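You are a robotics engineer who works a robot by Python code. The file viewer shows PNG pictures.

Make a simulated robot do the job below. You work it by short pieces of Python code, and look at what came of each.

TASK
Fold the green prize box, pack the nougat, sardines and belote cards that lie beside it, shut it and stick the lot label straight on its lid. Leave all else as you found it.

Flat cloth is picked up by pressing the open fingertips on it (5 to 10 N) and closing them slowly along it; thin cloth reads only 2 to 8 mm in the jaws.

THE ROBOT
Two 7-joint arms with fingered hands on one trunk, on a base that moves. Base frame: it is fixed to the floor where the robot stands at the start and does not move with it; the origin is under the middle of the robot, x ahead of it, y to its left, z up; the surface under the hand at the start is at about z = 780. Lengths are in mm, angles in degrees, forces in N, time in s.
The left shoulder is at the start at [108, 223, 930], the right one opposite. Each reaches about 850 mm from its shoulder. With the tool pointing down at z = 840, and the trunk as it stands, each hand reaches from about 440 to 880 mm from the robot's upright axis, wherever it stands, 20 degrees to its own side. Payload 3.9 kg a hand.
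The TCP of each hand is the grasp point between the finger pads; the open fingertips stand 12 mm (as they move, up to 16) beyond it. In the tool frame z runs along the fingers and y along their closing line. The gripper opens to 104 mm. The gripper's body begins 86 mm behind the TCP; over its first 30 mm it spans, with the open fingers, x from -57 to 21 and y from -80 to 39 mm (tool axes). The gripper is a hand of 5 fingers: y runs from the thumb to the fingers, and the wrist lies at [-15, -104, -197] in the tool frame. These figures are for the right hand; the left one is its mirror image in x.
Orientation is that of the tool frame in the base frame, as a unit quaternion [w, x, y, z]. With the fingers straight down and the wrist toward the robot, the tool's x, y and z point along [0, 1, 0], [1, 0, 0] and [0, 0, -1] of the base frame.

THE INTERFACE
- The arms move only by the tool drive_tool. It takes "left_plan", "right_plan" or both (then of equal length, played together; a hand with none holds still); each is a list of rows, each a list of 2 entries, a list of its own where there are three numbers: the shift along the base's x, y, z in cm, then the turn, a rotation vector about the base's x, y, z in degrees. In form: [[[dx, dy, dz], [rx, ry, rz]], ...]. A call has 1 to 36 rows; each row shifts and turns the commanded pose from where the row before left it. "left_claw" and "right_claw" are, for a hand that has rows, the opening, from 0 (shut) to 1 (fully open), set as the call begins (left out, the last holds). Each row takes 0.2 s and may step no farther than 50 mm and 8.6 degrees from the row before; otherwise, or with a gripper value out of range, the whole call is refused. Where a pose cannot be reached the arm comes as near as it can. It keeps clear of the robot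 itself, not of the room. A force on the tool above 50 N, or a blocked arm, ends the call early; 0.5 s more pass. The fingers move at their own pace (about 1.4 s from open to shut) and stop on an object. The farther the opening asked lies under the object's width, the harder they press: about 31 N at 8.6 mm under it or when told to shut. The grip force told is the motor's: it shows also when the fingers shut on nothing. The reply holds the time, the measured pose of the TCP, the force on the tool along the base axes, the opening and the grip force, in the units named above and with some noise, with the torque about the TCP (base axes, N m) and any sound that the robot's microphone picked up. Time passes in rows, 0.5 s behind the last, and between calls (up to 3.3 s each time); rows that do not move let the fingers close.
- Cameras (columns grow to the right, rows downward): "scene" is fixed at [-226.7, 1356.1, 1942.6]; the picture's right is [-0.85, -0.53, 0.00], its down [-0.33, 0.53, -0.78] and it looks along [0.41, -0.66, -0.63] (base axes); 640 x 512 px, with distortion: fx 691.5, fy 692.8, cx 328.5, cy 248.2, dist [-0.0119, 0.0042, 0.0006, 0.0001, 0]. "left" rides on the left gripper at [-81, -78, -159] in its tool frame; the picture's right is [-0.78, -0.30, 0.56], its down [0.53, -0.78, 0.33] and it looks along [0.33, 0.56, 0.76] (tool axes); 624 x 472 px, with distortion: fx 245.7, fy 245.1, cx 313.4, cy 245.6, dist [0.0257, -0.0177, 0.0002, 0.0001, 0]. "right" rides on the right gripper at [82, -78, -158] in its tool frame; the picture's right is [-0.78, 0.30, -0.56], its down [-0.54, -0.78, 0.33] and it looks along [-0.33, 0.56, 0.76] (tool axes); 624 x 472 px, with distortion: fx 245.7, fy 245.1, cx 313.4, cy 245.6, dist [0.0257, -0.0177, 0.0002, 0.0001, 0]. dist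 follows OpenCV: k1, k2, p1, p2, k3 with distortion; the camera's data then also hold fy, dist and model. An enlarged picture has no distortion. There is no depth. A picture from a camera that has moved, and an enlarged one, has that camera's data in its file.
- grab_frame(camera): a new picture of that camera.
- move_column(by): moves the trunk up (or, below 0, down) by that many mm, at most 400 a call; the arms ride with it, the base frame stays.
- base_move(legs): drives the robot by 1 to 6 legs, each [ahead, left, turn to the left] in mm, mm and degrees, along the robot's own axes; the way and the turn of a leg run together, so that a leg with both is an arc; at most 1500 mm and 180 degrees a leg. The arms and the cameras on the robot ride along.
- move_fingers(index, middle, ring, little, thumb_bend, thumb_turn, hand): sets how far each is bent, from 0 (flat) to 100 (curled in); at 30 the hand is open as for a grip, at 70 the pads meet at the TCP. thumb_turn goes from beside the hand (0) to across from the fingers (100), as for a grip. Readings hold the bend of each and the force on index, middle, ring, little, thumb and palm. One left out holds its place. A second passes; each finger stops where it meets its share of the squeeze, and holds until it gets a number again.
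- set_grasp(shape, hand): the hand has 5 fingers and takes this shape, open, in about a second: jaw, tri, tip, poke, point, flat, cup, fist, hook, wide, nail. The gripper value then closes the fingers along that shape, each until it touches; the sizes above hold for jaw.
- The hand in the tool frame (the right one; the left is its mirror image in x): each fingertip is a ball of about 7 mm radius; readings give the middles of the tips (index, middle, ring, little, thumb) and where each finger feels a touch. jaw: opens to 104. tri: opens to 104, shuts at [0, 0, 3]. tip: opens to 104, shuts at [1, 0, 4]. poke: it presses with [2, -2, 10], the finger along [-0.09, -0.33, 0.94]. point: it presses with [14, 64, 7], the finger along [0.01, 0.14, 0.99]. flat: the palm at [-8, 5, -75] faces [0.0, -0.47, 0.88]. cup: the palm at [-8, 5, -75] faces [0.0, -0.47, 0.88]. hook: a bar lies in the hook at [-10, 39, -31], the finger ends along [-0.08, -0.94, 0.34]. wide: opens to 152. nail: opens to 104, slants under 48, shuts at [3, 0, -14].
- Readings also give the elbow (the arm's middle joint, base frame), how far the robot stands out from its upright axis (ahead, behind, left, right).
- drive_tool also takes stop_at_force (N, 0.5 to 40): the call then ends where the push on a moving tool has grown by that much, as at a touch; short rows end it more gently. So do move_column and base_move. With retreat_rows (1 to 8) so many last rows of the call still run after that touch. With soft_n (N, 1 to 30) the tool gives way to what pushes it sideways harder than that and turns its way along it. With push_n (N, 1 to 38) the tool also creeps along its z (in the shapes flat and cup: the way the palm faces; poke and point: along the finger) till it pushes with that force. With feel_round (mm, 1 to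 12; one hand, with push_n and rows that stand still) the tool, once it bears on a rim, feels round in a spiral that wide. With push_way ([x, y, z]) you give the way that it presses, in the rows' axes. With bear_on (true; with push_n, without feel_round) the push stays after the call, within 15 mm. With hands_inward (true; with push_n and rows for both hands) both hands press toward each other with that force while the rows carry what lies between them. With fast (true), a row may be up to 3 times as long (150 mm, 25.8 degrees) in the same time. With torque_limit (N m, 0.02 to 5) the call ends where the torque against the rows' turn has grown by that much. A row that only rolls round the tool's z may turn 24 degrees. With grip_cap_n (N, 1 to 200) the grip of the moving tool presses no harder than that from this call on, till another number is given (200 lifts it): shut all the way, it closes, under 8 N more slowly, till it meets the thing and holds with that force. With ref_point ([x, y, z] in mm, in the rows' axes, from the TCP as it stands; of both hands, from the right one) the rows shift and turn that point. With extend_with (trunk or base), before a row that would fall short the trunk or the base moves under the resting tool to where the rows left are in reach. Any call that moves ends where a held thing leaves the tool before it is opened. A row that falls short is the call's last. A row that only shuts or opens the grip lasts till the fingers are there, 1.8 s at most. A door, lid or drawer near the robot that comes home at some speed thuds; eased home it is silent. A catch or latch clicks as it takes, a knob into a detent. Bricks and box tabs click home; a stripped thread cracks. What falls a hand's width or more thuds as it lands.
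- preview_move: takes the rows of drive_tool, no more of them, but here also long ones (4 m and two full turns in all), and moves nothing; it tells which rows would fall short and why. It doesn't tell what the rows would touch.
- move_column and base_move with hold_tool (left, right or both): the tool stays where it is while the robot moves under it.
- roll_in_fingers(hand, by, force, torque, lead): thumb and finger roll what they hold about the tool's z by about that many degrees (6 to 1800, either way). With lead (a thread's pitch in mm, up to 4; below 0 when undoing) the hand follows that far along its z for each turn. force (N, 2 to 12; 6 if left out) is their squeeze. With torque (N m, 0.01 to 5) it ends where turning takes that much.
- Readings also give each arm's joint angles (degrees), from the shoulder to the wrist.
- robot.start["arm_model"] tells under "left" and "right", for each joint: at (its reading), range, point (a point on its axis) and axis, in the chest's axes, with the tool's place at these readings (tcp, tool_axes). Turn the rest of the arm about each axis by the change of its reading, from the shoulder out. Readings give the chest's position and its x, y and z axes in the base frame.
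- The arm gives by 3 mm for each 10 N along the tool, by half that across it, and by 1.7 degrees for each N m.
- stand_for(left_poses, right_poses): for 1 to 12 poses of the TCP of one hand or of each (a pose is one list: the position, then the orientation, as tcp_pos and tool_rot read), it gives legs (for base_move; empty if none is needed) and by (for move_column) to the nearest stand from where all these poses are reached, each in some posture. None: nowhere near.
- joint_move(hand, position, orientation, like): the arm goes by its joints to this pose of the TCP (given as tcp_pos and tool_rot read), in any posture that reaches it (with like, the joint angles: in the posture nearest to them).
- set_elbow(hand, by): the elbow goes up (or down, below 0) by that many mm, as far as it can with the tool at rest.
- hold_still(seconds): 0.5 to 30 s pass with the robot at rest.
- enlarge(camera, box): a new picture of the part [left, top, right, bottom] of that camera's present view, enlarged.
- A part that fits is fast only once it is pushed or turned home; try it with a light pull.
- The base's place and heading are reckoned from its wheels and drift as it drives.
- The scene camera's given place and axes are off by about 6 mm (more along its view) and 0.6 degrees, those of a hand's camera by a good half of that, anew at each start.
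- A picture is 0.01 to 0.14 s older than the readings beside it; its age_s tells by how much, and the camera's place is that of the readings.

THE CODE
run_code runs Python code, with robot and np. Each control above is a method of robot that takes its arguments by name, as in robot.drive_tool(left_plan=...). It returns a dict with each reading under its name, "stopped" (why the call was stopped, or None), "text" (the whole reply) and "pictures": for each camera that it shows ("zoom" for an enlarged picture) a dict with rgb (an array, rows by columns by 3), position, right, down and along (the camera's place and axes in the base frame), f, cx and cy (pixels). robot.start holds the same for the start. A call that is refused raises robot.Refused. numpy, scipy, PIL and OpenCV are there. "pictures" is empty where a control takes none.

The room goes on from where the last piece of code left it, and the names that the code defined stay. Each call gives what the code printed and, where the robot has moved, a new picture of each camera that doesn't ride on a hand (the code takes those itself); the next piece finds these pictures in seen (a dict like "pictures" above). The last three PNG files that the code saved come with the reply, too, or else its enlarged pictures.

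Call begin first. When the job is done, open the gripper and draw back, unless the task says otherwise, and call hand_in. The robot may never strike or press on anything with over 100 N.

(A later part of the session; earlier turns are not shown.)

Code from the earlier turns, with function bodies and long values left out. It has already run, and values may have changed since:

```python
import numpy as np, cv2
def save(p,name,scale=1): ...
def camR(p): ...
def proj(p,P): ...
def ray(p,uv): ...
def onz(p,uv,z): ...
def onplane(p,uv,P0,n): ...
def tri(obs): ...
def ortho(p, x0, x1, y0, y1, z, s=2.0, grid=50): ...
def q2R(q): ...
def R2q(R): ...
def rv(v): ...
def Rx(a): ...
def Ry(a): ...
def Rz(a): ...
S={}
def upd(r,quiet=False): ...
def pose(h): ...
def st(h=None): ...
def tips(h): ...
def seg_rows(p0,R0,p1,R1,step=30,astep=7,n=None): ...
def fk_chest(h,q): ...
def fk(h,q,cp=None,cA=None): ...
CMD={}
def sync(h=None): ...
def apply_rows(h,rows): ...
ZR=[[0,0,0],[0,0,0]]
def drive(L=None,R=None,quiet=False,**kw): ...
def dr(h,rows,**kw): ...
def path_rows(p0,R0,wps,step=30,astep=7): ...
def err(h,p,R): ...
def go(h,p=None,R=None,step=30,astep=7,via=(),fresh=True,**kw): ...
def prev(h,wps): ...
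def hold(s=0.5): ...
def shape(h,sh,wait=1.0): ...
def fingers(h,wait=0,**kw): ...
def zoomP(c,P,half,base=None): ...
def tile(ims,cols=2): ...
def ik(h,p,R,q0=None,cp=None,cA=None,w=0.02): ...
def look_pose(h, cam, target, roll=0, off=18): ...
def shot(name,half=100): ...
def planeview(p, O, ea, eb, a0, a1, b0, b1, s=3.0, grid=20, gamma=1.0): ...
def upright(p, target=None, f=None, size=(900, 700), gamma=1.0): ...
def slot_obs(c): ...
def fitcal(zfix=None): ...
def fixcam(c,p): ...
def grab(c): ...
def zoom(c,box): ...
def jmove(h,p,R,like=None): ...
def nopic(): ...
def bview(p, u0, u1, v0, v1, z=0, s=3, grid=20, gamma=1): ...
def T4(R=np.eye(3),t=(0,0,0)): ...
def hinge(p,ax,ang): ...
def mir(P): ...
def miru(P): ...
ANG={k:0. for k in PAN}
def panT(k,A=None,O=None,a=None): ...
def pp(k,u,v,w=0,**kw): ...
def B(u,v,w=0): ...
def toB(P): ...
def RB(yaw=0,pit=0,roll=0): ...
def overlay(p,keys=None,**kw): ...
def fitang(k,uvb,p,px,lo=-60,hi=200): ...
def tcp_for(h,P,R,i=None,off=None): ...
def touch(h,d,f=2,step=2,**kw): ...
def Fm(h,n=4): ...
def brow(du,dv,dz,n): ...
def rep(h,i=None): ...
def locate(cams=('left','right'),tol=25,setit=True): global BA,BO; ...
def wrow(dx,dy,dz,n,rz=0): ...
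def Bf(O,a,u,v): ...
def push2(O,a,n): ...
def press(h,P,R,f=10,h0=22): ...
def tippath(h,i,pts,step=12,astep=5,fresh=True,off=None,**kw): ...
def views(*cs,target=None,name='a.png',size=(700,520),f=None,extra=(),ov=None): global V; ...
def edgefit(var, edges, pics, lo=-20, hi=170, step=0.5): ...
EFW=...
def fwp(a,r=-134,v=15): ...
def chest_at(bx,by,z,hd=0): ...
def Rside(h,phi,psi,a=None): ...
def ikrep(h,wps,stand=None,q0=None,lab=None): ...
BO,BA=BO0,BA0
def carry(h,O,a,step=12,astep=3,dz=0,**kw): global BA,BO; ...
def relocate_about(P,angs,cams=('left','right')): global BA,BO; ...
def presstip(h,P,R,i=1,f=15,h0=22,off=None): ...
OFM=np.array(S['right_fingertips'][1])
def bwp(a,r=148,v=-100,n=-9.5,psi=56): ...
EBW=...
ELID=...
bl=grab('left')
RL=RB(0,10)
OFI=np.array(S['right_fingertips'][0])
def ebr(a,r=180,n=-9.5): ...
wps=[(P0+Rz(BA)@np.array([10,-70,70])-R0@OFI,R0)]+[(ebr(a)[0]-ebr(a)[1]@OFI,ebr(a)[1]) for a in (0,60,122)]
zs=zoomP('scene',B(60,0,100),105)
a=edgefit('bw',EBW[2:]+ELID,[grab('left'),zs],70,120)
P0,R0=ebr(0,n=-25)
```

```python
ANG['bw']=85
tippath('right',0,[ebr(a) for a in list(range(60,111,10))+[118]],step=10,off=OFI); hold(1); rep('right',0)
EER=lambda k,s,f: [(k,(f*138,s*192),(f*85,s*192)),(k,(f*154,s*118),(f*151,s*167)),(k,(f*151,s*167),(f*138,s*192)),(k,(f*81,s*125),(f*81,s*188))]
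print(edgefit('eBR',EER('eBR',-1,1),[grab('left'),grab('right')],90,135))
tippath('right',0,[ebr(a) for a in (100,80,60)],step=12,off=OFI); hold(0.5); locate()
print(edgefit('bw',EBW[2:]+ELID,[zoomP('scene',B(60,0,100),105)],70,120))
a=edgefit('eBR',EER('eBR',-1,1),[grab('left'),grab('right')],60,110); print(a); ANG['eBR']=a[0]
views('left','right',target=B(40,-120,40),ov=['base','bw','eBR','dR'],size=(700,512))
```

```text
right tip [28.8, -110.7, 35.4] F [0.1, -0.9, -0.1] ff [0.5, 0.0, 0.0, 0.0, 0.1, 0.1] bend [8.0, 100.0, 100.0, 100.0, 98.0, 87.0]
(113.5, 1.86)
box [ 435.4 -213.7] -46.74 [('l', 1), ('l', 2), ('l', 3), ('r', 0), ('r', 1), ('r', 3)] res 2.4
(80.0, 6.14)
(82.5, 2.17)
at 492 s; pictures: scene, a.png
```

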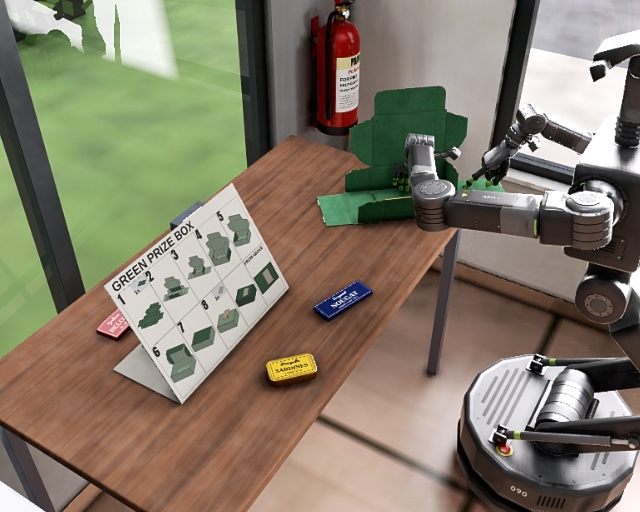

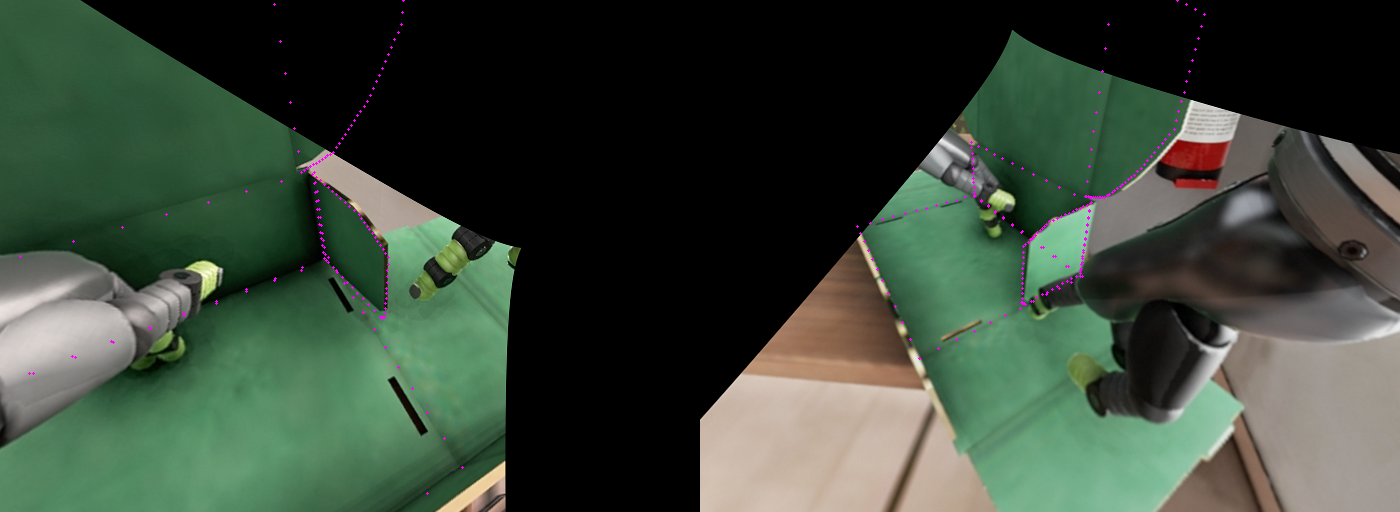

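```python
sync('right'); dr('right',brow(0,-70,70,4))
sync('left'); dr('left',brow(-25,0,5,3)+brow(-15,0,100,4)); locate()
shape('left','jaw',0); dr('left',[ZR]*6,claw=0.45); print(S['left_fingertips'])
zs=zoomP('scene',B(60,0,100),105); a=edgefit('bw',EBW[2:]+ELID,[zs],70,120); print('bw',a); ANG['bw']=a[0]
a=edgefit('fw',EFW,[grab('left'),grab('right')],70,110); print('fw',a); ANG['fw']=a[0]
RL=RB(0,-1)
go('left',B(-12,-10,110),RL); go('left',B(-12,-10,25),RL,step=20); go('left',B(-30,-10,22),RL,step=6)
touch('left',(0,0,-25),2,quiet=True); r=dr('left',[ZR]*8,push_n=12,bear_on=True); rep('left'); print(S.get('left_touch')); locate()
a=edgefit('fw',EFW,[grab('left'),grab('right')],70,110); print('fw',a); ANG['fw']=a[0]
views('left','right',target=B(-40,-100,40),ov=['base','bw','eBR','fw','eFR'],size=(700,512))
```

```text
box [ 437.6 -211.8] -46.78 [('l', 1), ('l', 2), ('l', 3), ('r', 0), ('r', 1), ('r', 3)] res 1.2
[[-5.8, 30.1, 4.2], [11.2, 30.0, 2.7], [26.8, 30.8, 0.2], [43.2, 32.6, -11.2], [1.2, -30.5, 1.4]]
bw (81.5, 3.8)
fw (86.5, 2.16)
  err left (array([-2.8, -0.5,  2.8]), array([0.3, 0. , 0.1]))
left tip [[0.8, -14.3, 8.2], [1.4, 2.6, 8.3], [1.5, 18.3, 12.1], [3.2, 34.7, 23.4], [-59.9, -8.2, 9.5]] F [1.1, 1.9, 11.4] ff [0.0, 0.0, 0.0, 0.0, 12.0, 0.1] bend [52.0, 52.0, 52.0, 52.0, 51.0, 100.0]
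[None, None, None, None, [-2.9, -35.0, 12.3]]
box [ 436.7 -212.5] -47.02 [('l', 1), ('l', 2), ('l', 3), ('r', 3)] res 0.3
fw (85.0, 2.53)
at 507 s; pictures: scene, a.png
```

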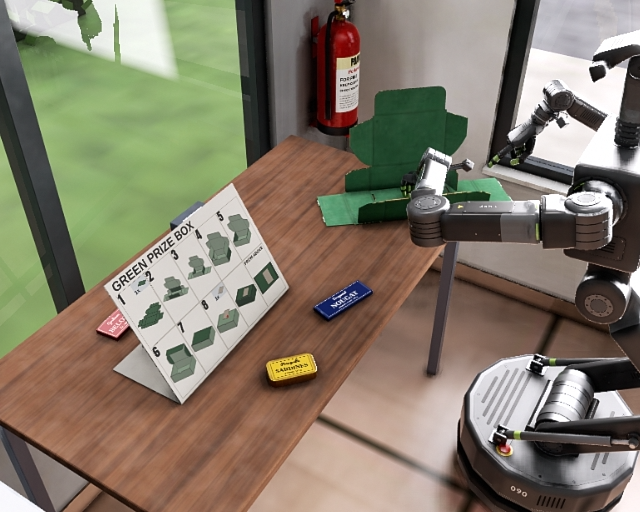

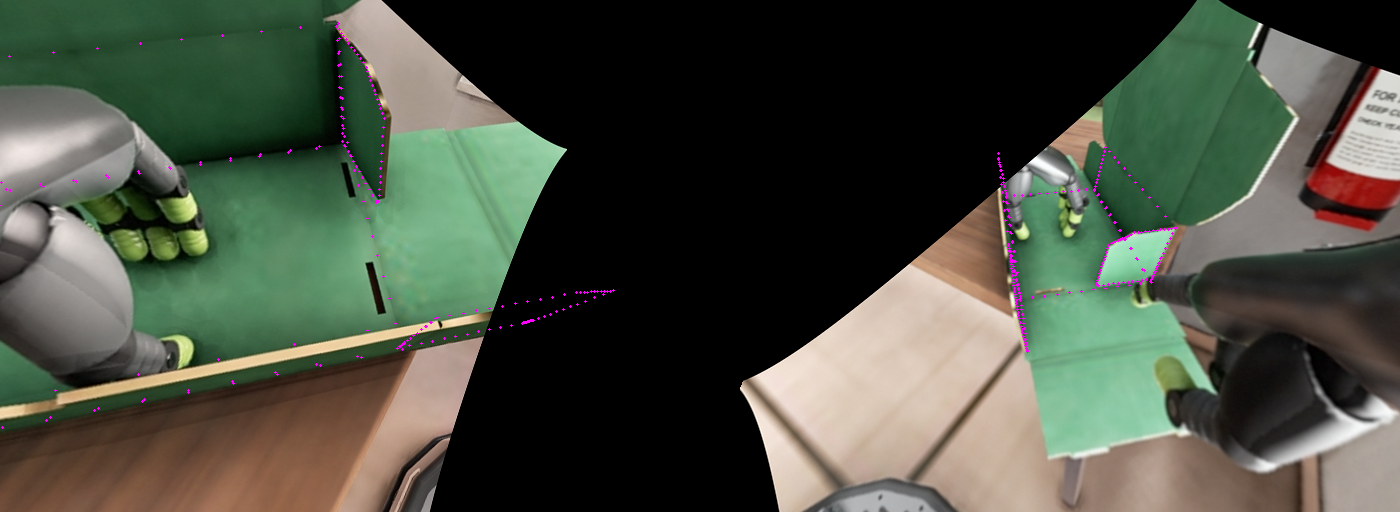

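```python
sync('left'); r=dr('left',[[[0,0,0],(Rz(BA)@np.array([0,0.6,0])).tolist()]]*4+[ZR]*4,push_n=12,bear_on=True); rep('left')
def efr(a,r=180,n=-9.5): return pp('eFR',-78.5-np.interp(a,[0,60,122],[16,22,38]),-r,n,eFR=a,fw=86),RB(np.interp(a,[0,122],[60,92]),10)
P0,R0=efr(0,n=-28); Pa=P0+Rz(BA)@np.array([-10,-50,110])
wps=[(Pa-R0@OFI,R0)]+[(efr(a)[0]-efr(a)[1]@OFI,efr(a)[1]) for a in (0,60,122)]
ikrep('right',wps); print(prev('right',wps)); nopic()
```

```text
left tip [[1.3, -14.4, 8.6], [2.4, 2.7, 8.3], [3.5, 18.5, 12.2], [5.3, 35.0, 23.6], [-57.8, -8.3, 10.7]] F [-1.6, 2.1, 13.0] ff [10.7, 2.1, 0.1, 0.1, 0.1, 0.1] bend [53.0, 53.0, 52.0, 52.0, 53.0, 100.0]
  r 0 [57, 51, -40, 142, 85, -113, 64] err 52 22 elb [102, -599, 977] wr [166, -342, 1123]
  r 1 [62, 60, -81, 142, 48, -82, 68] err 25 9 elb [76, -628, 1004] wr [144, -332, 998]
  r 2 [65, 74, -78, 138, 54, -63, 41] err 0 0 elb [18, -663, 1049] wr [166, -401, 1011]
  r 3 [71, 64, -76, 122, 71, -62, 14] err 0 0 elb [71, -640, 1039] wr [252, -396, 1028]
right hand would fall short: row 1, 2, 3 (row 1: joint 4 at its end (1 is at the shoulder); short by 133.0 mm and 18.0 degrees; another posture of the arm reaches the last pose; with extend_with the robot looks for a place from which the rows are in reach)
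right fingertips at the last pose, as now bent (base frame): [[350.0, -260.0, 824.0], [298.0, -343.0, 874.0], [306.0, -354.0, 879.0], [316.0, -363.0, 884.0], [302.0, -301.0, 837.0]]
at 509 s; pictures: scene, n.png
```

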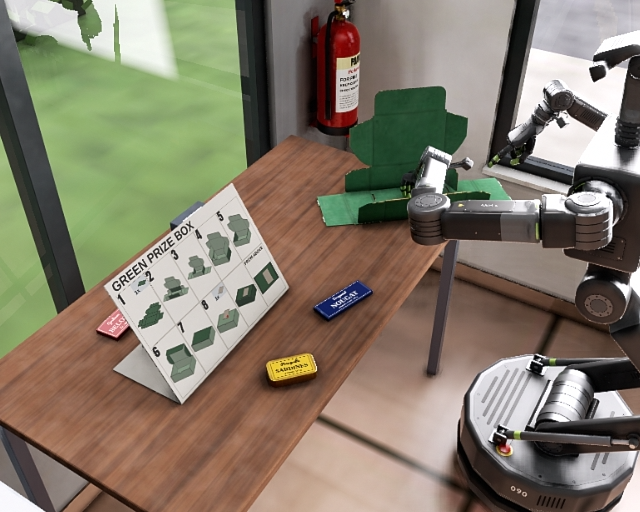

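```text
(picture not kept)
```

```python
sync('left'); dr('left',brow(12,0,6,2)+brow(0,0,110,4))
go('right',(310,-440,950),RB(80,10))
r=upd(robot.base_move(legs=[[-85,0,0]])); sync(); print(S['robot x, y, heading'],S['chest position'])
RL=RB(0,0.2)
go('left',B(-12,-10,115),RL); locate(); go('left',B(-12,-10,25),RL,step=20); go('left',B(-30,-10,22),RL,step=6)
touch('left',(0,0,-25),2,quiet=True); r=dr('left',[ZR]*8,push_n=12,bear_on=True); rep('left'); st('left'); locate()
def efr(a,r=180,n=-9.5): return pp('eFR',-78.5-np.interp(a,[0,60,122],[16,22,38]),-r,n,eFR=a,fw=86),RB(np.interp(a,[0,122],[72,92]),10)
P0,R0=efr(0,n=-28); Pa=P0+Rz(BA)@np.array([-5,-40,90])
wps=[(Pa-R0@OFI,R0)]+[(efr(a)[0]-efr(a)[1]@OFI,efr(a)[1]) for a in (0,60,122)]
ikrep('right',wps); print(prev('right',wps)); nopic()
```

```text
[-198.4, -134.9, 0.2] [-194.6, -130.6, 1105.8]
box [ 435.3 -212.7] -46.64 [('l', 2), ('l', 3), ('r', 0), ('r', 1), ('r', 3)] res 1.9
left tip [[3.7, -16.6, 8.2], [1.7, -0.0, 8.6], [3.0, 16.0, 12.0], [4.9, 32.4, 23.4], [-59.0, -10.3, 8.9]] F [1.2, -0.4, 12.9] ff [1.5, 2.9, 0.0, 0.0, 7.9, 0.0] bend [51.0, 52.0, 52.0, 52.0, 54.0, 100.0]
left p [408.4, -199.6, 794.8] F [1.2, -0.4, 12.9] T [0.07, 0.08, 0.01] ff [1.5, 2.9, 0.0, 0.0, 7.9, 0.0] bend [51.0, 52.0, 52.0, 52.0, 54.0, 100.0] j [82, 9, -86, 64, 70, -49, 10] elb [159, 125, 1021]
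box [ 437.1 -212.8] -47.22 [('l', 1), ('l', 2), ('l', 3), ('r', 3)] res 0.9
  r 0 [35, 49, -21, 142, 63, -106, 35] err 10 4 elb [-33, -596, 917] wr [83, -379, 1093]
  r 1 [25, 47, -30, 135, 43, -90, 28] err 0 0 elb [-68, -589, 889] wr [102, -366, 1001]
  r 2 [32, 48, -26, 119, 56, -85, 7] err 0 0 elb [-44, -594, 907] wr [177, -415, 1011]
  r 3 [45, 39, -32, 104, 59, -88, -7] err 0 0 elb [20, -553, 910] wr [251, -396, 1028]
right hand would fall short: row 1 (row 1: joint 4 at its end (1 is at the shoulder); short by 23.0 mm and 1.0 degrees; another posture of the arm reaches the last pose; with extend_with the robot looks for a place from which the rows are in reach)
right fingertips at the last pose, as now bent (base frame): [[350.0, -260.0, 823.0], [298.0, -343.0, 872.0], [306.0, -354.0, 877.0], [316.0, -363.0, 882.0], [302.0, -301.0, 836.0]]
at 522 s; pictures: scene, n.png
```

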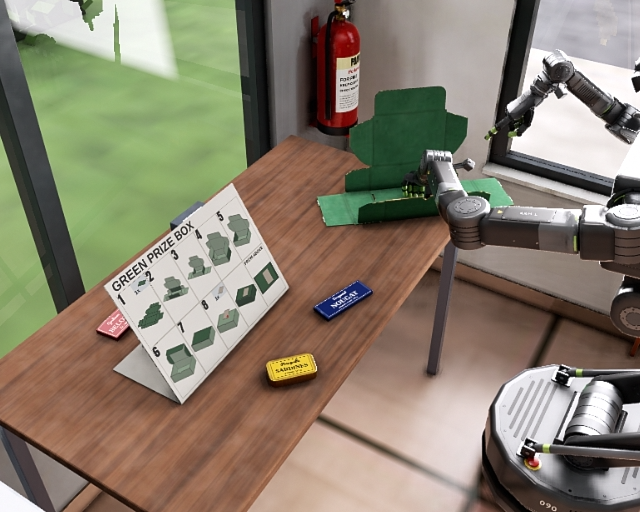

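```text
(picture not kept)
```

```python
rep('right',0)
pts=[(B(-10,-225,60),RB(88,10)),(B(-104,-218,30),RB(80,10)),(efr(0,n=-22)[0],RB(74,10))]
print(prev('right',[(P-R@OFI,R) for P,R in pts]))
tippath('right',0,pts,step=20,off=OFI); rep('right',0)
tippath('right',0,[efr(a) for a in range(0,61,10)],step=10,off=OFI); rep('right',0); locate()
tippath('right',0,[efr(a) for a in list(range(70,111,10))+[120]],step=10,off=OFI); hold(1); rep('right',0); locate()
print(edgefit('eFR',EER('eFR',-1,-1),[grab('left'),grab('right')],90,135))
tippath('right',0,[efr(a) for a in (100,80,60)],step=12,off=OFI); hold(0.5); locate()
a=edgefit('eFR',EER('eFR',-1,-1),[grab('left'),grab('right')],60,110); print(a); ANG['eFR']=a[0]
a=edgefit('eBR',EER('eBR',-1,1),[grab('left'),grab('right')],60,110); print(a); ANG['eBR']=a[0]
views('left','right',target=B(-10,-110,40),ov=['base','bw','eBR','fw','eFR'],size=(700,512))
```

```text
right tip [28.2, -208.2, 175.5] F [0.3, 0.4, 0.2] ff [0.0, 0.0, 0.0, 0.0, 0.0, 0.1] bend [0.0, 100.0, 100.0, 100.0, 98.0, 87.0]
every row is in reach
right fingertips at the last pose, as now bent (base frame): [[234.0, -263.0, 795.0], [158.0, -326.0, 845.0], [163.0, -339.0, 850.0], [169.0, -350.0, 855.0], [175.0, -287.0, 808.0]]
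right tip [-100.9, -182.6, 12.9] F [0.1, 0.6, 0.7] ff [0.0, 0.0, 0.0, 0.0, 0.0, 0.0] bend [0.0, 100.0, 100.0, 100.0, 98.0, 87.0]
right tip [-26.8, -152.1, 31.8] F [-0.8, -1.3, 1.1] ff [0.8, 0.1, 0.0, 0.1, 0.0, 0.1] bend [0.0, 100.0, 100.0, 100.0, 98.0, 87.0]
box [ 437.8 -212.9] -47.24 [('l', 1), ('l', 2)] res 0.1
right tip [-27.6, -96.4, 39.6] F [0.5, -0.9, 0.0] ff [0.8, 0.0, 0.0, 0.1, 0.0, 0.0] bend [0.0, 100.0, 100.0, 100.0, 98.0, 87.0]
box [ 435.7 -212.8] -47.43 [('l', 1), ('r', 3)] res 0.6
(125.5, 2.12)
box [ 437.5 -212.4] -47.08 [('l', 1), ('l', 2), ('l', 3)] res 0.1
(86.5, 2.23)
(80.5, 2.67)
at 538 s; pictures: scene, a.png
```

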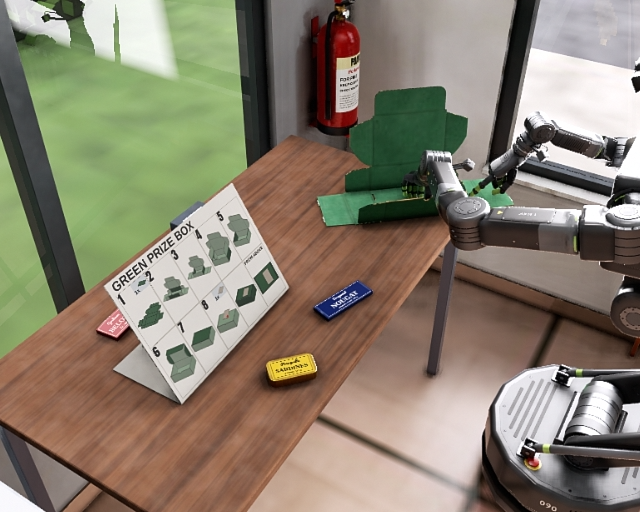

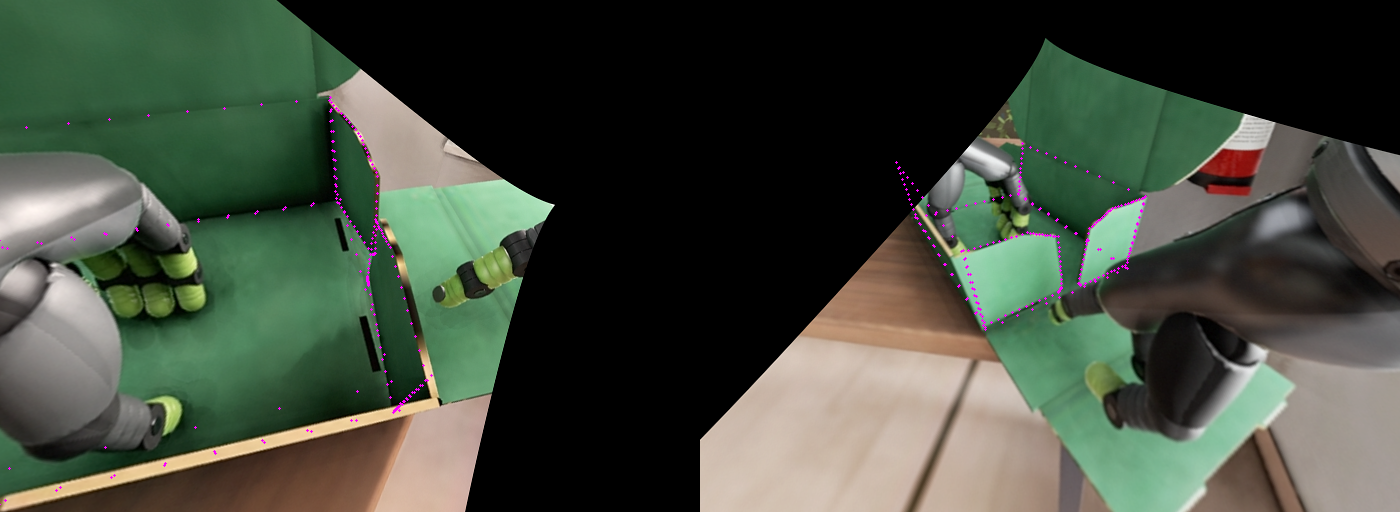

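```python
sync('right'); dr('right',brow(0,-90,70,5))
sync('left'); dr('left',brow(10,0,15,2)); dr('left',[ZR]*3,claw=0.65)
press('left',B(-5,30,0),RB(0,0.3),13); locate()
shape('right','jaw'); OFJ=np.array(S['right_fingertips'][1]); print(S['right_fingertips'])
def sidep(n,s,th,r=255,u=5,w=-10):
    sg=1 if n=='L' else -1
    return pp('i'+n,u,sg*r,w,**{'s'+n:s,'p'+n:th/2,'i'+n:th/2})
def Rs(n,pit): return RB(90 if n=='R' else -90,pit)
PH1=[(0,0,-65),(10,10,-65),(20,18,-63),(35,20,-60),(50,20,-56),(65,20,-52),(80,20,-48),(90,25,-46),(90,45,-42),(90,65,-38),(90,85,-34)]
for s,th,pit in PH1[::2]:
    P=sidep('R',s,th); R=Rs('R',pit); print(s,th,toB(P).round(),'thumb',toB(P+R@(np.array(S['right_fingertips'][4])-OFJ)).round())
R0=Rs('R',-65); Pin=sidep('R',0,0,w=-28); Pout=B(5,-310,-28); Pup=B(5,-325,110)
wps=[(Pup-Rs('R',-40)@OFJ,Rs('R',-40)),(Pout-R0@OFJ,R0),(Pin-R0@OFJ,R0)]+[(sidep('R',s,th)-Rs('R',pit)@OFJ,Rs('R',pit)) for s,th,pit in PH1[2::2]]
ikrep('right',wps); print(prev('right',wps)); nopic()
```

```text
left tip [[36.2, 24.2, 8.0], [36.1, 41.3, 9.2], [37.0, 58.3, 12.7], [36.5, 72.8, 25.1], [-46.8, 30.3, 8.0]] F [-0.8, 1.7, 13.5] ff [0.0, 8.5, 0.0, 0.0, 4.6, 0.0] bend [44.0, 45.0, 44.0, 45.0, 42.0, 99.0]
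box [ 437.3 -213.4] -47.02 [('l', 1), ('l', 2), ('l', 3)] res 0.0
[[6.2, 59.9, 2.1], [-10.8, 59.1, 3.5], [-28.0, 59.4, 0.1], [-42.2, 57.3, -19.2], [0.2, -59.1, 0.7]]
0 0 [   5. -255.  -10.] thumb [  -6. -307. -116.]
20 18 [   5. -244.   53.] thumb [  -6. -300.  -51.]
50 20 [   5. -199.  108.] thumb [  -6. -267.   12.]
80 20 [   5. -134.  133.] thumb [  -6. -215.   47.]
90 45 [  5. -88. 124.] thumb [  -6. -178.   47.]
90 85 [  5. -66.  94.] thumb [  -6. -165.   30.]
  r 0 [-9, 22, 43, 119, 98, -78, -56] err 0 0 elb [-223, -491, 809] wr [20, -615, 941]
  r 1 [1, 5, 43, 78, 110, -90, -103] err 0 0 elb [-173, -397, 775] wr [33, -603, 691]
  r 2 [5, 2, 39, 78, 106, -85, -103] err 0 0 elb [-151, -378, 773] wr [73, -565, 691]
  r 3 [3, 1, 38, 97, 102, -80, -86] err 0 0 elb [-160, -373, 773] wr [80, -559, 781]
  r 4 [7, 3, 33, 109, 89, -75, -68] err 0 0 elb [-135, -379, 774] wr [109, -532, 868]
  r 5 [16, 3, 24, 113, 71, -74, -54] err 0 0 elb [-85, -378, 782] wr [157, -488, 928]
  r 6 [21, 2, 17, 110, 61, -74, -49] err 0 0 elb [-54, -372, 790] wr [192, -455, 947]
  r 7 [24, 3, 13, 106, 53, -76, -45] err 0 0 elb [-39, -373, 796] wr [214, -434, 951]
every row is in reach
right fingertips at the last pose, as now bent (base frame): [[380.0, -250.0, 877.0], [393.0, -261.0, 875.0], [403.0, -275.0, 879.0], [404.0, -295.0, 893.0], [312.0, -321.0, 812.0]]
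at 550 s; pictures: scene, n.png
```

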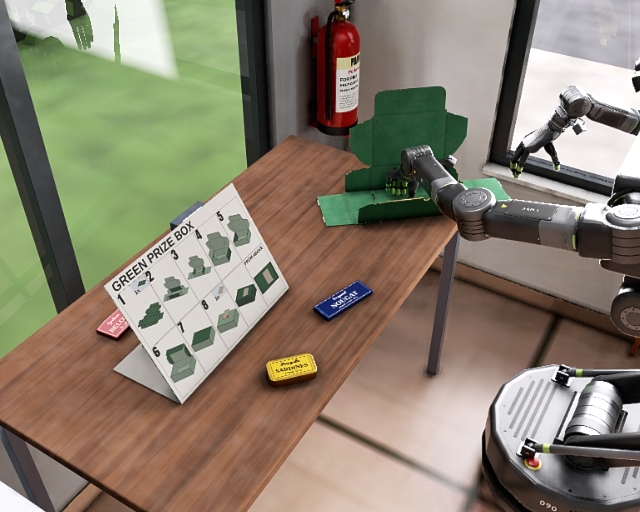

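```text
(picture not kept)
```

```python
tippath('right',1,[(Pup,Rs('R',-40)),(Pout,R0)],step=25,astep=7,off=OFJ); rep('right',1)
tippath('right',1,[(Pin,R0)],step=15,off=OFJ,stop_at_force=4); rep('right',1)
tippath('right',1,[(sidep('R',s,th),Rs('R',pit)) for s,th,pit in PH1[:5]],step=12,off=OFJ); rep('right',1); rep('left',1)
def setside(n,s,th): ANG['s'+n]=s; ANG['p'+n]=th/2; ANG['i'+n]=th/2
setside('R',50,20); im1=overlay(upright(grab('left'),B(0,-120,60),size=(640,512),gamma=.85),['base','sR','iR'])
tippath('right',1,[(sidep('R',s,th),Rs('R',pit)) for s,th,pit in PH1[5:8]],step=12,off=OFJ); rep('right',1); rep('left',1); locate()
setside('R',90,25)
views('left','right',target=B(0,-120,60),ov=['base','sR','iR'],size=(640,512),extra=[im1])
```

```text
right tip [4.1, -311.5, -27.4] F [0.2, 0.3, -0.4] ff [0.0, 0.0, 0.0, 0.0, 0.0, 0.0] bend [31.0, 30.0, 30.0, 31.0, 35.0, 97.0]
right tip [5.0, -255.0, -28.3] F [0.0, -0.4, 0.9] ff [0.0, 0.0, 0.0, 0.0, 0.0, 0.0] bend [31.0, 30.0, 30.0, 31.0, 35.0, 97.0]
right tip [5.4, -198.6, 107.5] F [0.1, -0.7, 0.1] ff [0.0, 0.9, 0.0, 0.1, 0.0, 0.0] bend [31.0, 30.0, 30.0, 31.0, 35.0, 97.0]
left tip [36.6, 41.5, 7.6] F [1.8, -1.2, 13.4] ff [0.1, 4.3, 0.0, 0.0, 8.3, 0.0] bend [45.0, 46.0, 44.0, 44.0, 47.0, 100.0]
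right tip [4.6, -105.9, 133.1] F [-0.5, -1.4, 0.1] ff [0.0, 1.8, 0.1, 0.0, 0.1, 0.0] bend [31.0, 31.0, 30.0, 31.0, 35.0, 97.0]
left tip [36.7, 41.5, 7.5] F [1.4, -1.6, 13.2] ff [0.0, 4.5, 0.0, 0.0, 8.3, 0.0] bend [45.0, 46.0, 44.0, 44.0, 47.0, 100.0]
locate: too few [('left', 1, array([ 491.31499889, -104.12254999]))]
at 567 s; pictures: scene, a.png
```

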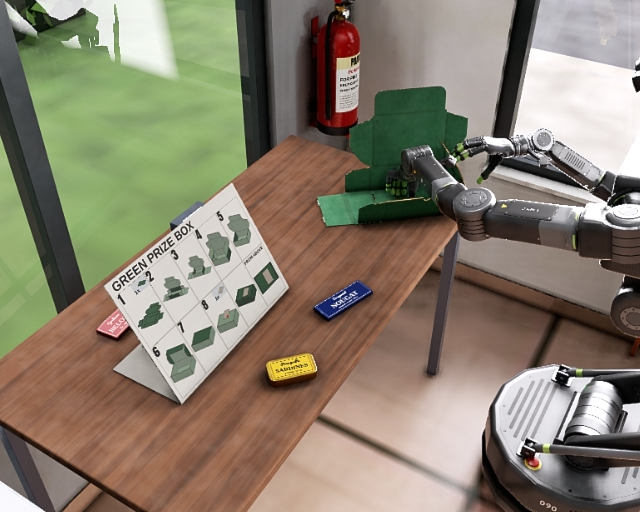

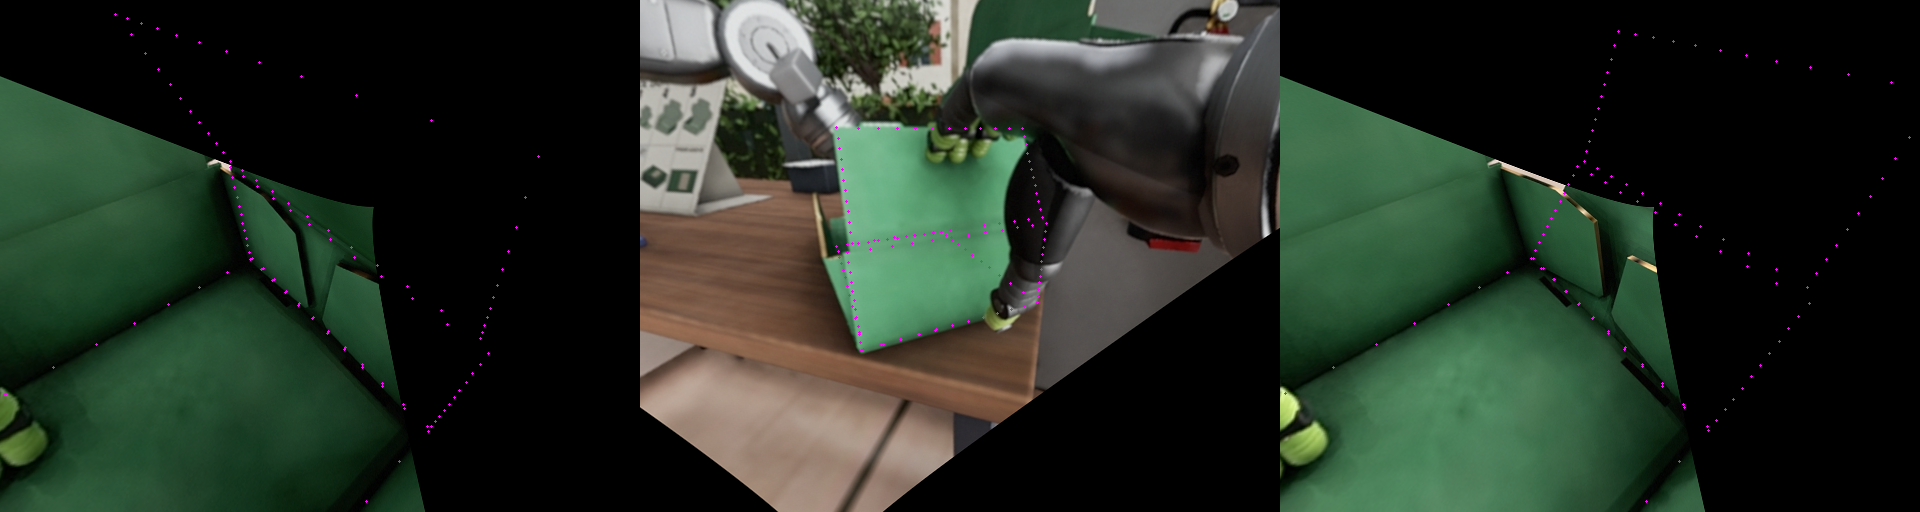

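```python
for s,th,pit in [(90,45,-42),(90,65,-38),(90,85,-34)]:
    tippath('right',1,[(sidep('R',s,th,r=258),Rs('R',pit))],step=6,off=OFJ); rep('right',1); print(S.get('right_touch'))
setside('R',90,85)
zs=zoomP('scene',B(40,-50,80),85); print(edgefit('bw',EBW[2:]+ELID,[zs],70,120))
views('left','right',target=B(0,-110,60),ov=['base','sR','iR'],size=(640,512),extra=[zs])
```

```text
err right (array([ 2.4, -2.1,  0.2]), array([-0.4,  0. , -0.3]))
right tip [8.4, -85.6, 125.7] F [-2.5, -1.1, 1.1] ff [0.1, 2.5, 0.1, 0.0, 0.0, 0.1] bend [31.0, 30.0, 30.0, 31.0, 35.0, 97.0]
[None, [-7.4, 60.2, 12.8], None, None, None]
right tip [5.6, -69.7, 112.8] F [-0.8, -0.5, 0.9] ff [0.0, 1.7, 0.0, 0.0, 0.0, 0.0] bend [31.0, 29.0, 30.0, 31.0, 35.0, 97.0]
[None, [-9.4, 63.5, 10.9], None, None, None]
right tip [3.5, -61.6, 95.9] F [-0.1, -0.7, 2.8] ff [0.2, 2.2, 0.0, 0.1, 0.1, 0.1] bend [31.0, 30.0, 30.0, 31.0, 35.0, 97.0]
[None, [-10.6, 57.8, 10.2], None, None, None]
(81.5, 4.65)
at 574 s; pictures: scene, a.png
```

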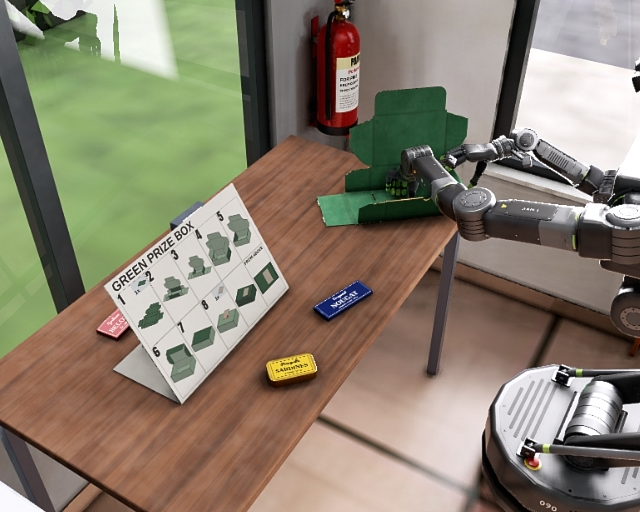

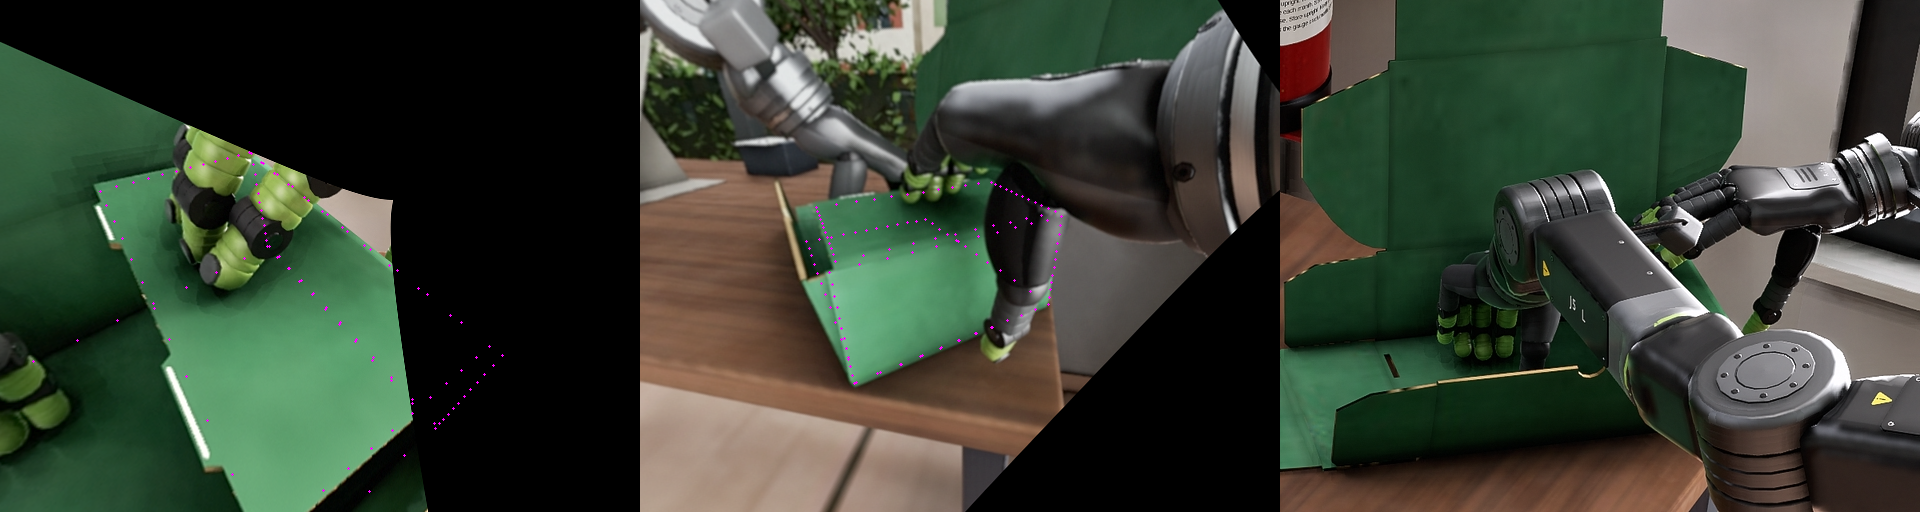

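```python
src = r'''
def nut(n,th,tv,tz,r=256,u=0,w=-10,rows=4,**kw):
    h='right' if n=='R' else 'left'; sg=1 if n=='L' else -1
    F=toB(sidep(n,90,th,r=r,u=u,w=w)); T=np.array([u,sg*tv,tz]); d=F-T; hd=np.linalg.norm(d[1:])/2
    claw=float(np.clip((hd-7)/52,0,1)); pit=-np.degrees(np.arctan2(d[2],abs(d[1]))); R=Rs(n,pit)
    p=B(*((F+T)/2))-R@np.array([-11*-sg,0,3.])
    sync(h); p0,R0=CMD[h]; r_=dr(h,seg_rows(p0,R0,p,R,n=rows)+[ZR]*2,claw=claw,**kw)
    print('th',th,'claw',round(claw,2),'pit',round(pit),'open',S[h+'_opening'],'F',r_.get(h+'_mean force'),'ff',S[h+'_finger forces'],'tips',toB(tips(h))[[1,4]].round().tolist())
    return r_
'''
open('/workdir/h15.py','w').write(src); exec(src)
nut('R',100,148,34,u=5); nut('R',115,138,36,u=5); nut('R',130,134,36,u=5); nut('R',145,133,33,u=5)
setside('R',90,145)
zs=zoomP('scene',B(40,-50,80),85); print(edgefit('bw',EBW[2:]+ELID,[zs],70,120))
views('left','right',target=B(0,-110,40),ov=['base','sR','iR'],size=(640,512),extra=[zs])
```

```text
th 100 claw 0.8 pit -28 open 81.5 F [-0.59, 0.56, 2.03] ff [1.3, 0.8, 0.0, 0.0, 0.1, 0.1] tips [[7.0, -61.0, 78.0], [-4.0, -148.0, 32.0]]
th 115 claw 0.63 pit -22 open 64.6 F [1.02, 0.2, 1.58] ff [0.6, 1.2, 0.0, 0.0, 0.0, 0.0] tips [[4.0, -65.0, 62.0], [-8.0, -139.0, 33.0]]
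th 130 claw 0.51 pit -14 open 48.4 F [-0.14, 0.32, 1.04] ff [0.8, 1.1, 0.0, 0.0, 1.7, 0.0] tips [[5.0, -68.0, 53.0], [-9.0, -128.0, 38.0]]
th 145 claw 0.41 pit -7 open 38.0 F [-0.44, 0.0, 2.72] ff [0.9, 1.4, 0.0, 0.0, 1.6, 0.0] tips [[4.0, -80.0, 39.0], [-7.0, -131.0, 34.0]]
(85.5, 4.06)
at 583 s; pictures: scene, a.png
```

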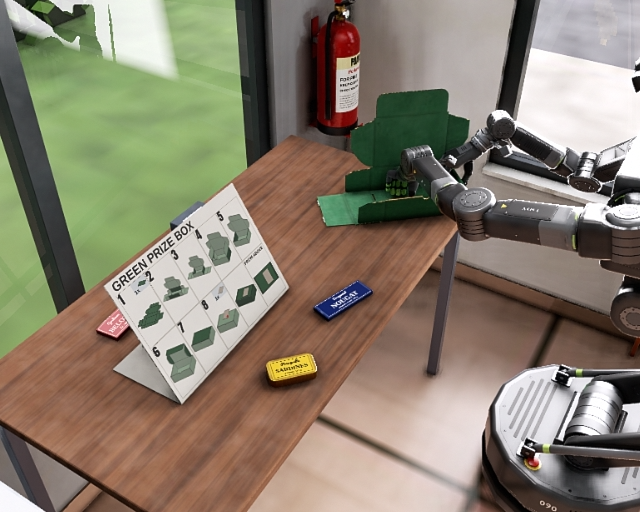

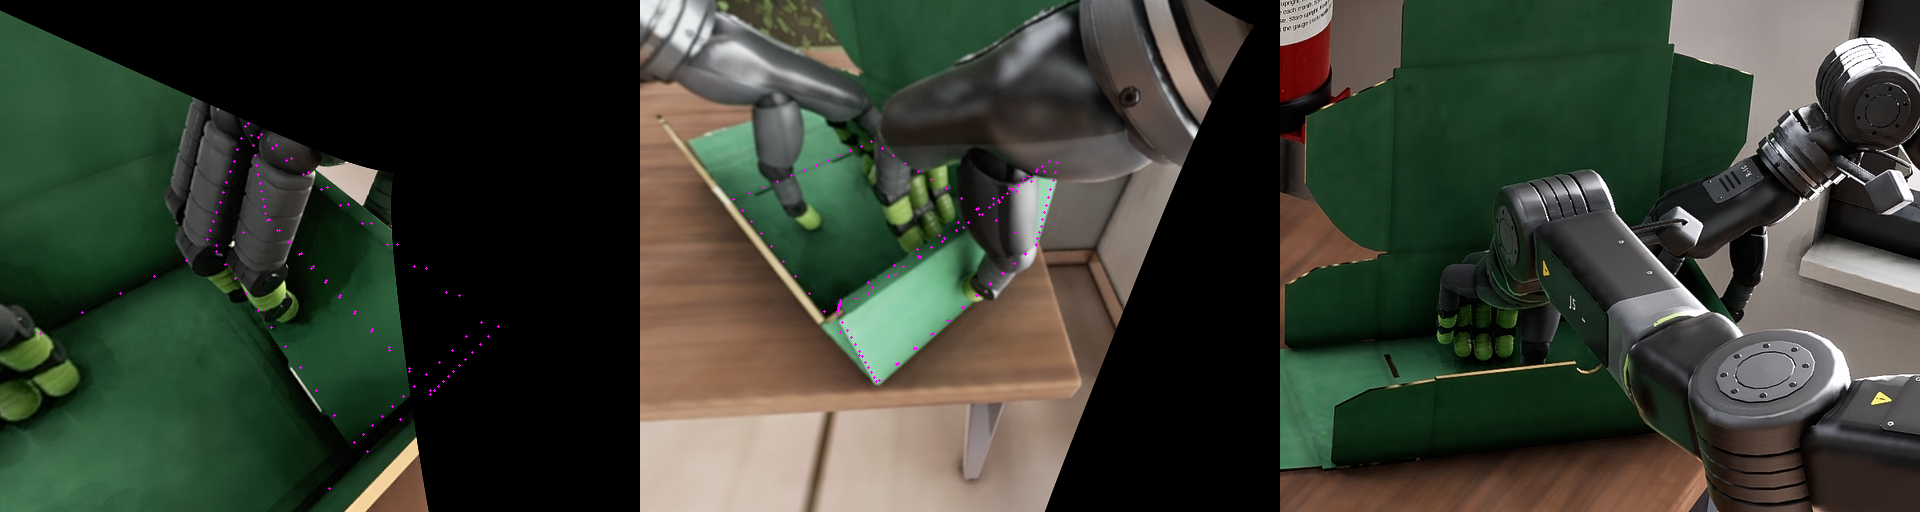

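```python
for th,tv,tz in [(158,132.5,29),(168,132.5,26),(175,132,25)]:
    r=nut('R',th,tv,tz,u=5,r=258)
print(r['text'][-400:])
setside('R',90,175)
zs=zoomP('scene',B(40,-50,80),85); print(edgefit('bw',EBW[2:]+ELID,[zs],70,120))
z=upright(zoomP('left',B(0,-105,15),90),B(0,-105,15),size=(640,512),gamma=0.55)
views('right',target=B(0,-110,40),ov=['base','sR','iR'],size=(640,512),extra=[z,zs])
```

```text
th 158 claw 0.31 pit -1 open 33.0 F [-1.23, -0.72, 2.76] ff [0.2, 1.1, 0.0, 0.1, 0.4, 0.0] tips [[6.0, -84.0, 28.0], [-5.0, -129.0, 28.0]]
th 168 claw 0.23 pit 1 open 26.8 F [4.51, 1.0, 3.87] ff [4.3, 3.6, 0.5, 0.0, 3.1, 0.1] tips [[5.0, -93.0, 27.0], [-6.0, -129.0, 28.0]]
th 175 claw 0.17 pit 4 open 22.2 F [4.95, 1.63, 7.88] ff [8.5, 5.6, 1.9, 0.1, 9.2, 0.0] tips [[4.0, -97.0, 27.0], [-9.0, -128.0, 29.0]]
 26.6, -27.8, 94.9, 49.6, -85.4, -10.6]
right_elbow: [47.9, -490.4, 884.3]
right joints allow a turn about the tool's z of: [110.0, -110.0]
trunk travel left (down, up): [-221.0, 170.0]
robot x, y, heading: [-198.3, -134.9, 0.2]
stands out: [726.0, 406.0, 286.0, 438.0]
chest position: [-196.3, -129.3, 1105.9]
chest axes: [[0.9945, 0.004, -0.1049], [-0.0039, 1.0, 0.0006], [0.1049, -0.0002, 0.9945]]
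(86.5, 3.56)
at 588 s; pictures: scene, a.png
```

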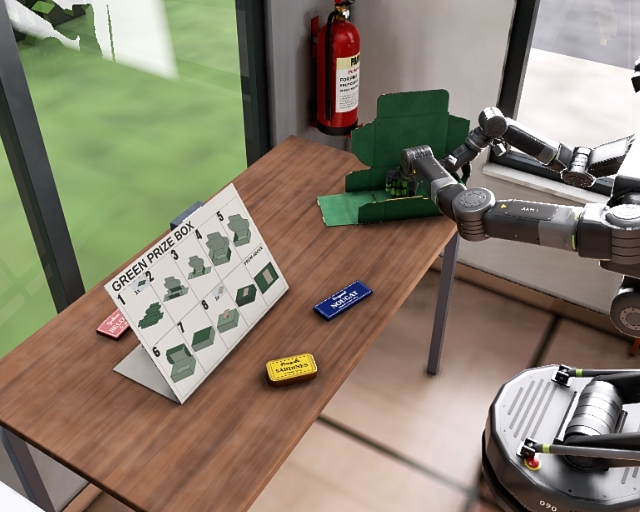

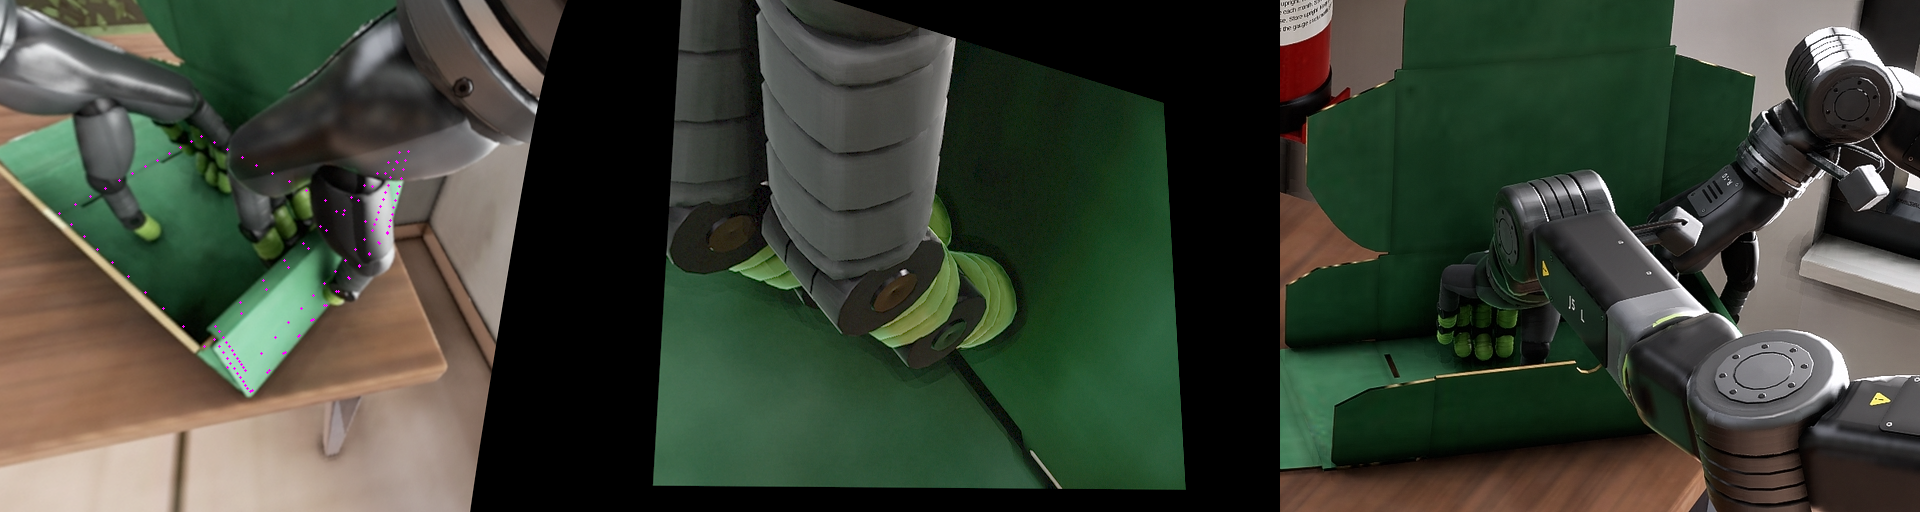

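```python
print('tab',toB(onz(z,(392,452),783.5)).round(1),toB(onz(z,(420,487),783.5)).round(1),'edge',toB(onz(z,(310,352),783)).round(1))
zr=upright(zoomP('right',B(-70,-115,45),75),B(-70,-115,45),size=(800,640),gamma=0.7)
im=planeview(zr,B(-80,0,0),-Rz(BA)[:,1],[0,0,1],70,150,-10,100,6,10)
save(tile([zr,im]),'a.png')
```

```text
tab [-31.2 -97.6   1. ] [-38.7 -97.7   1. ] edge [ -7.8 -97.4   0.5]
at 588 s; pictures: a.png
```

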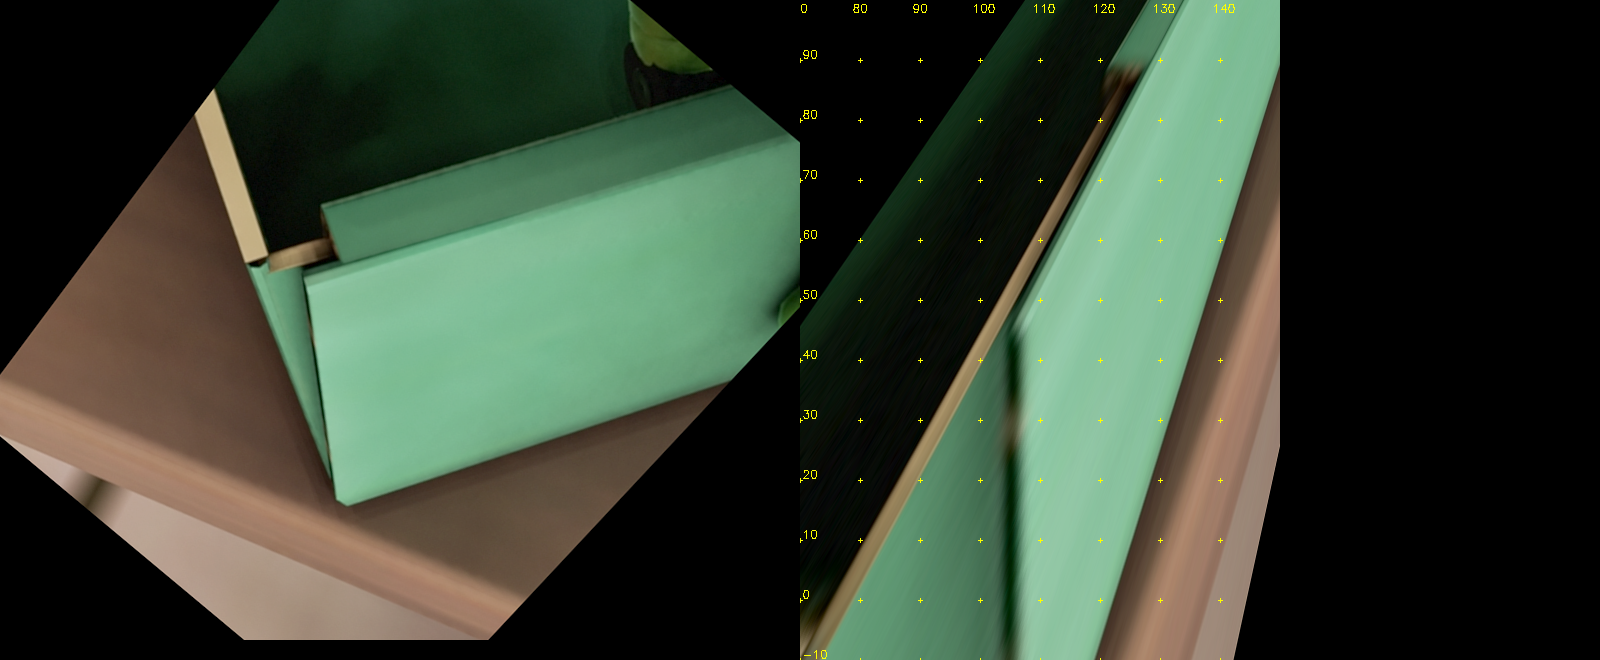

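```python
for px in [(305,278),(268,262),(322,207),(340,260)]: print(toB(onz(zr,px,782.5+78)).round(1))
def sq(h,claw,dv=0,dz=0,n=3):
    sync(h); r=dr(h,brow(0,dv,dz,n)+[ZR]*3,claw=claw)
    print('claw',claw,'open',S[h+'_opening'],'F',(np.array(r[h+'_mean force'])@Rz(BA)).round(1),'ff',S[h+'_finger forces'],'tcp',toB(pose(h)[0]).round(1),'tips',toB(tips(h))[[1,4]].round().tolist()); return r
def tabshot(c='left',sg=-1): return upright(zoomP(c,B(-35,sg*108,5),55),B(-35,sg*108,5),size=(640,512),gamma=0.55)
r=sq('right',0.17,-1,2.5); ims=[tabshot()]
r=sq('right',0.12,-2.5,0.5); ims.append(tabshot())
save(tile(ims),'a.png')
```

```text
[ -82.6 -122.6   78. ]
[ -85.6 -119.7   78. ]
[ -78.6 -115.3   78. ]
[ -78.7 -121.8   78. ]
claw 0.17 open 22.3 F [1.7 6.3 3.9] ff [10.2, 5.5, 1.5, 0.1, 9.8, 0.1] tcp [  -7.3 -115.1   30.9] tips [[4.0, -97.0, 26.0], [-8.0, -127.0, 30.0]]
SOUND heard click, click
>> heard: click, click
claw 0.12 open 14.4 F [1.  3.5 1.8] ff [3.7, 2.1, 0.3, 0.0, 2.6, 0.1] tcp [  -7.2 -119.7   29.1] tips [[4.0, -107.0, 25.0], [-8.0, -127.0, 29.0]]
at 591 s; pictures: scene, a.png
```

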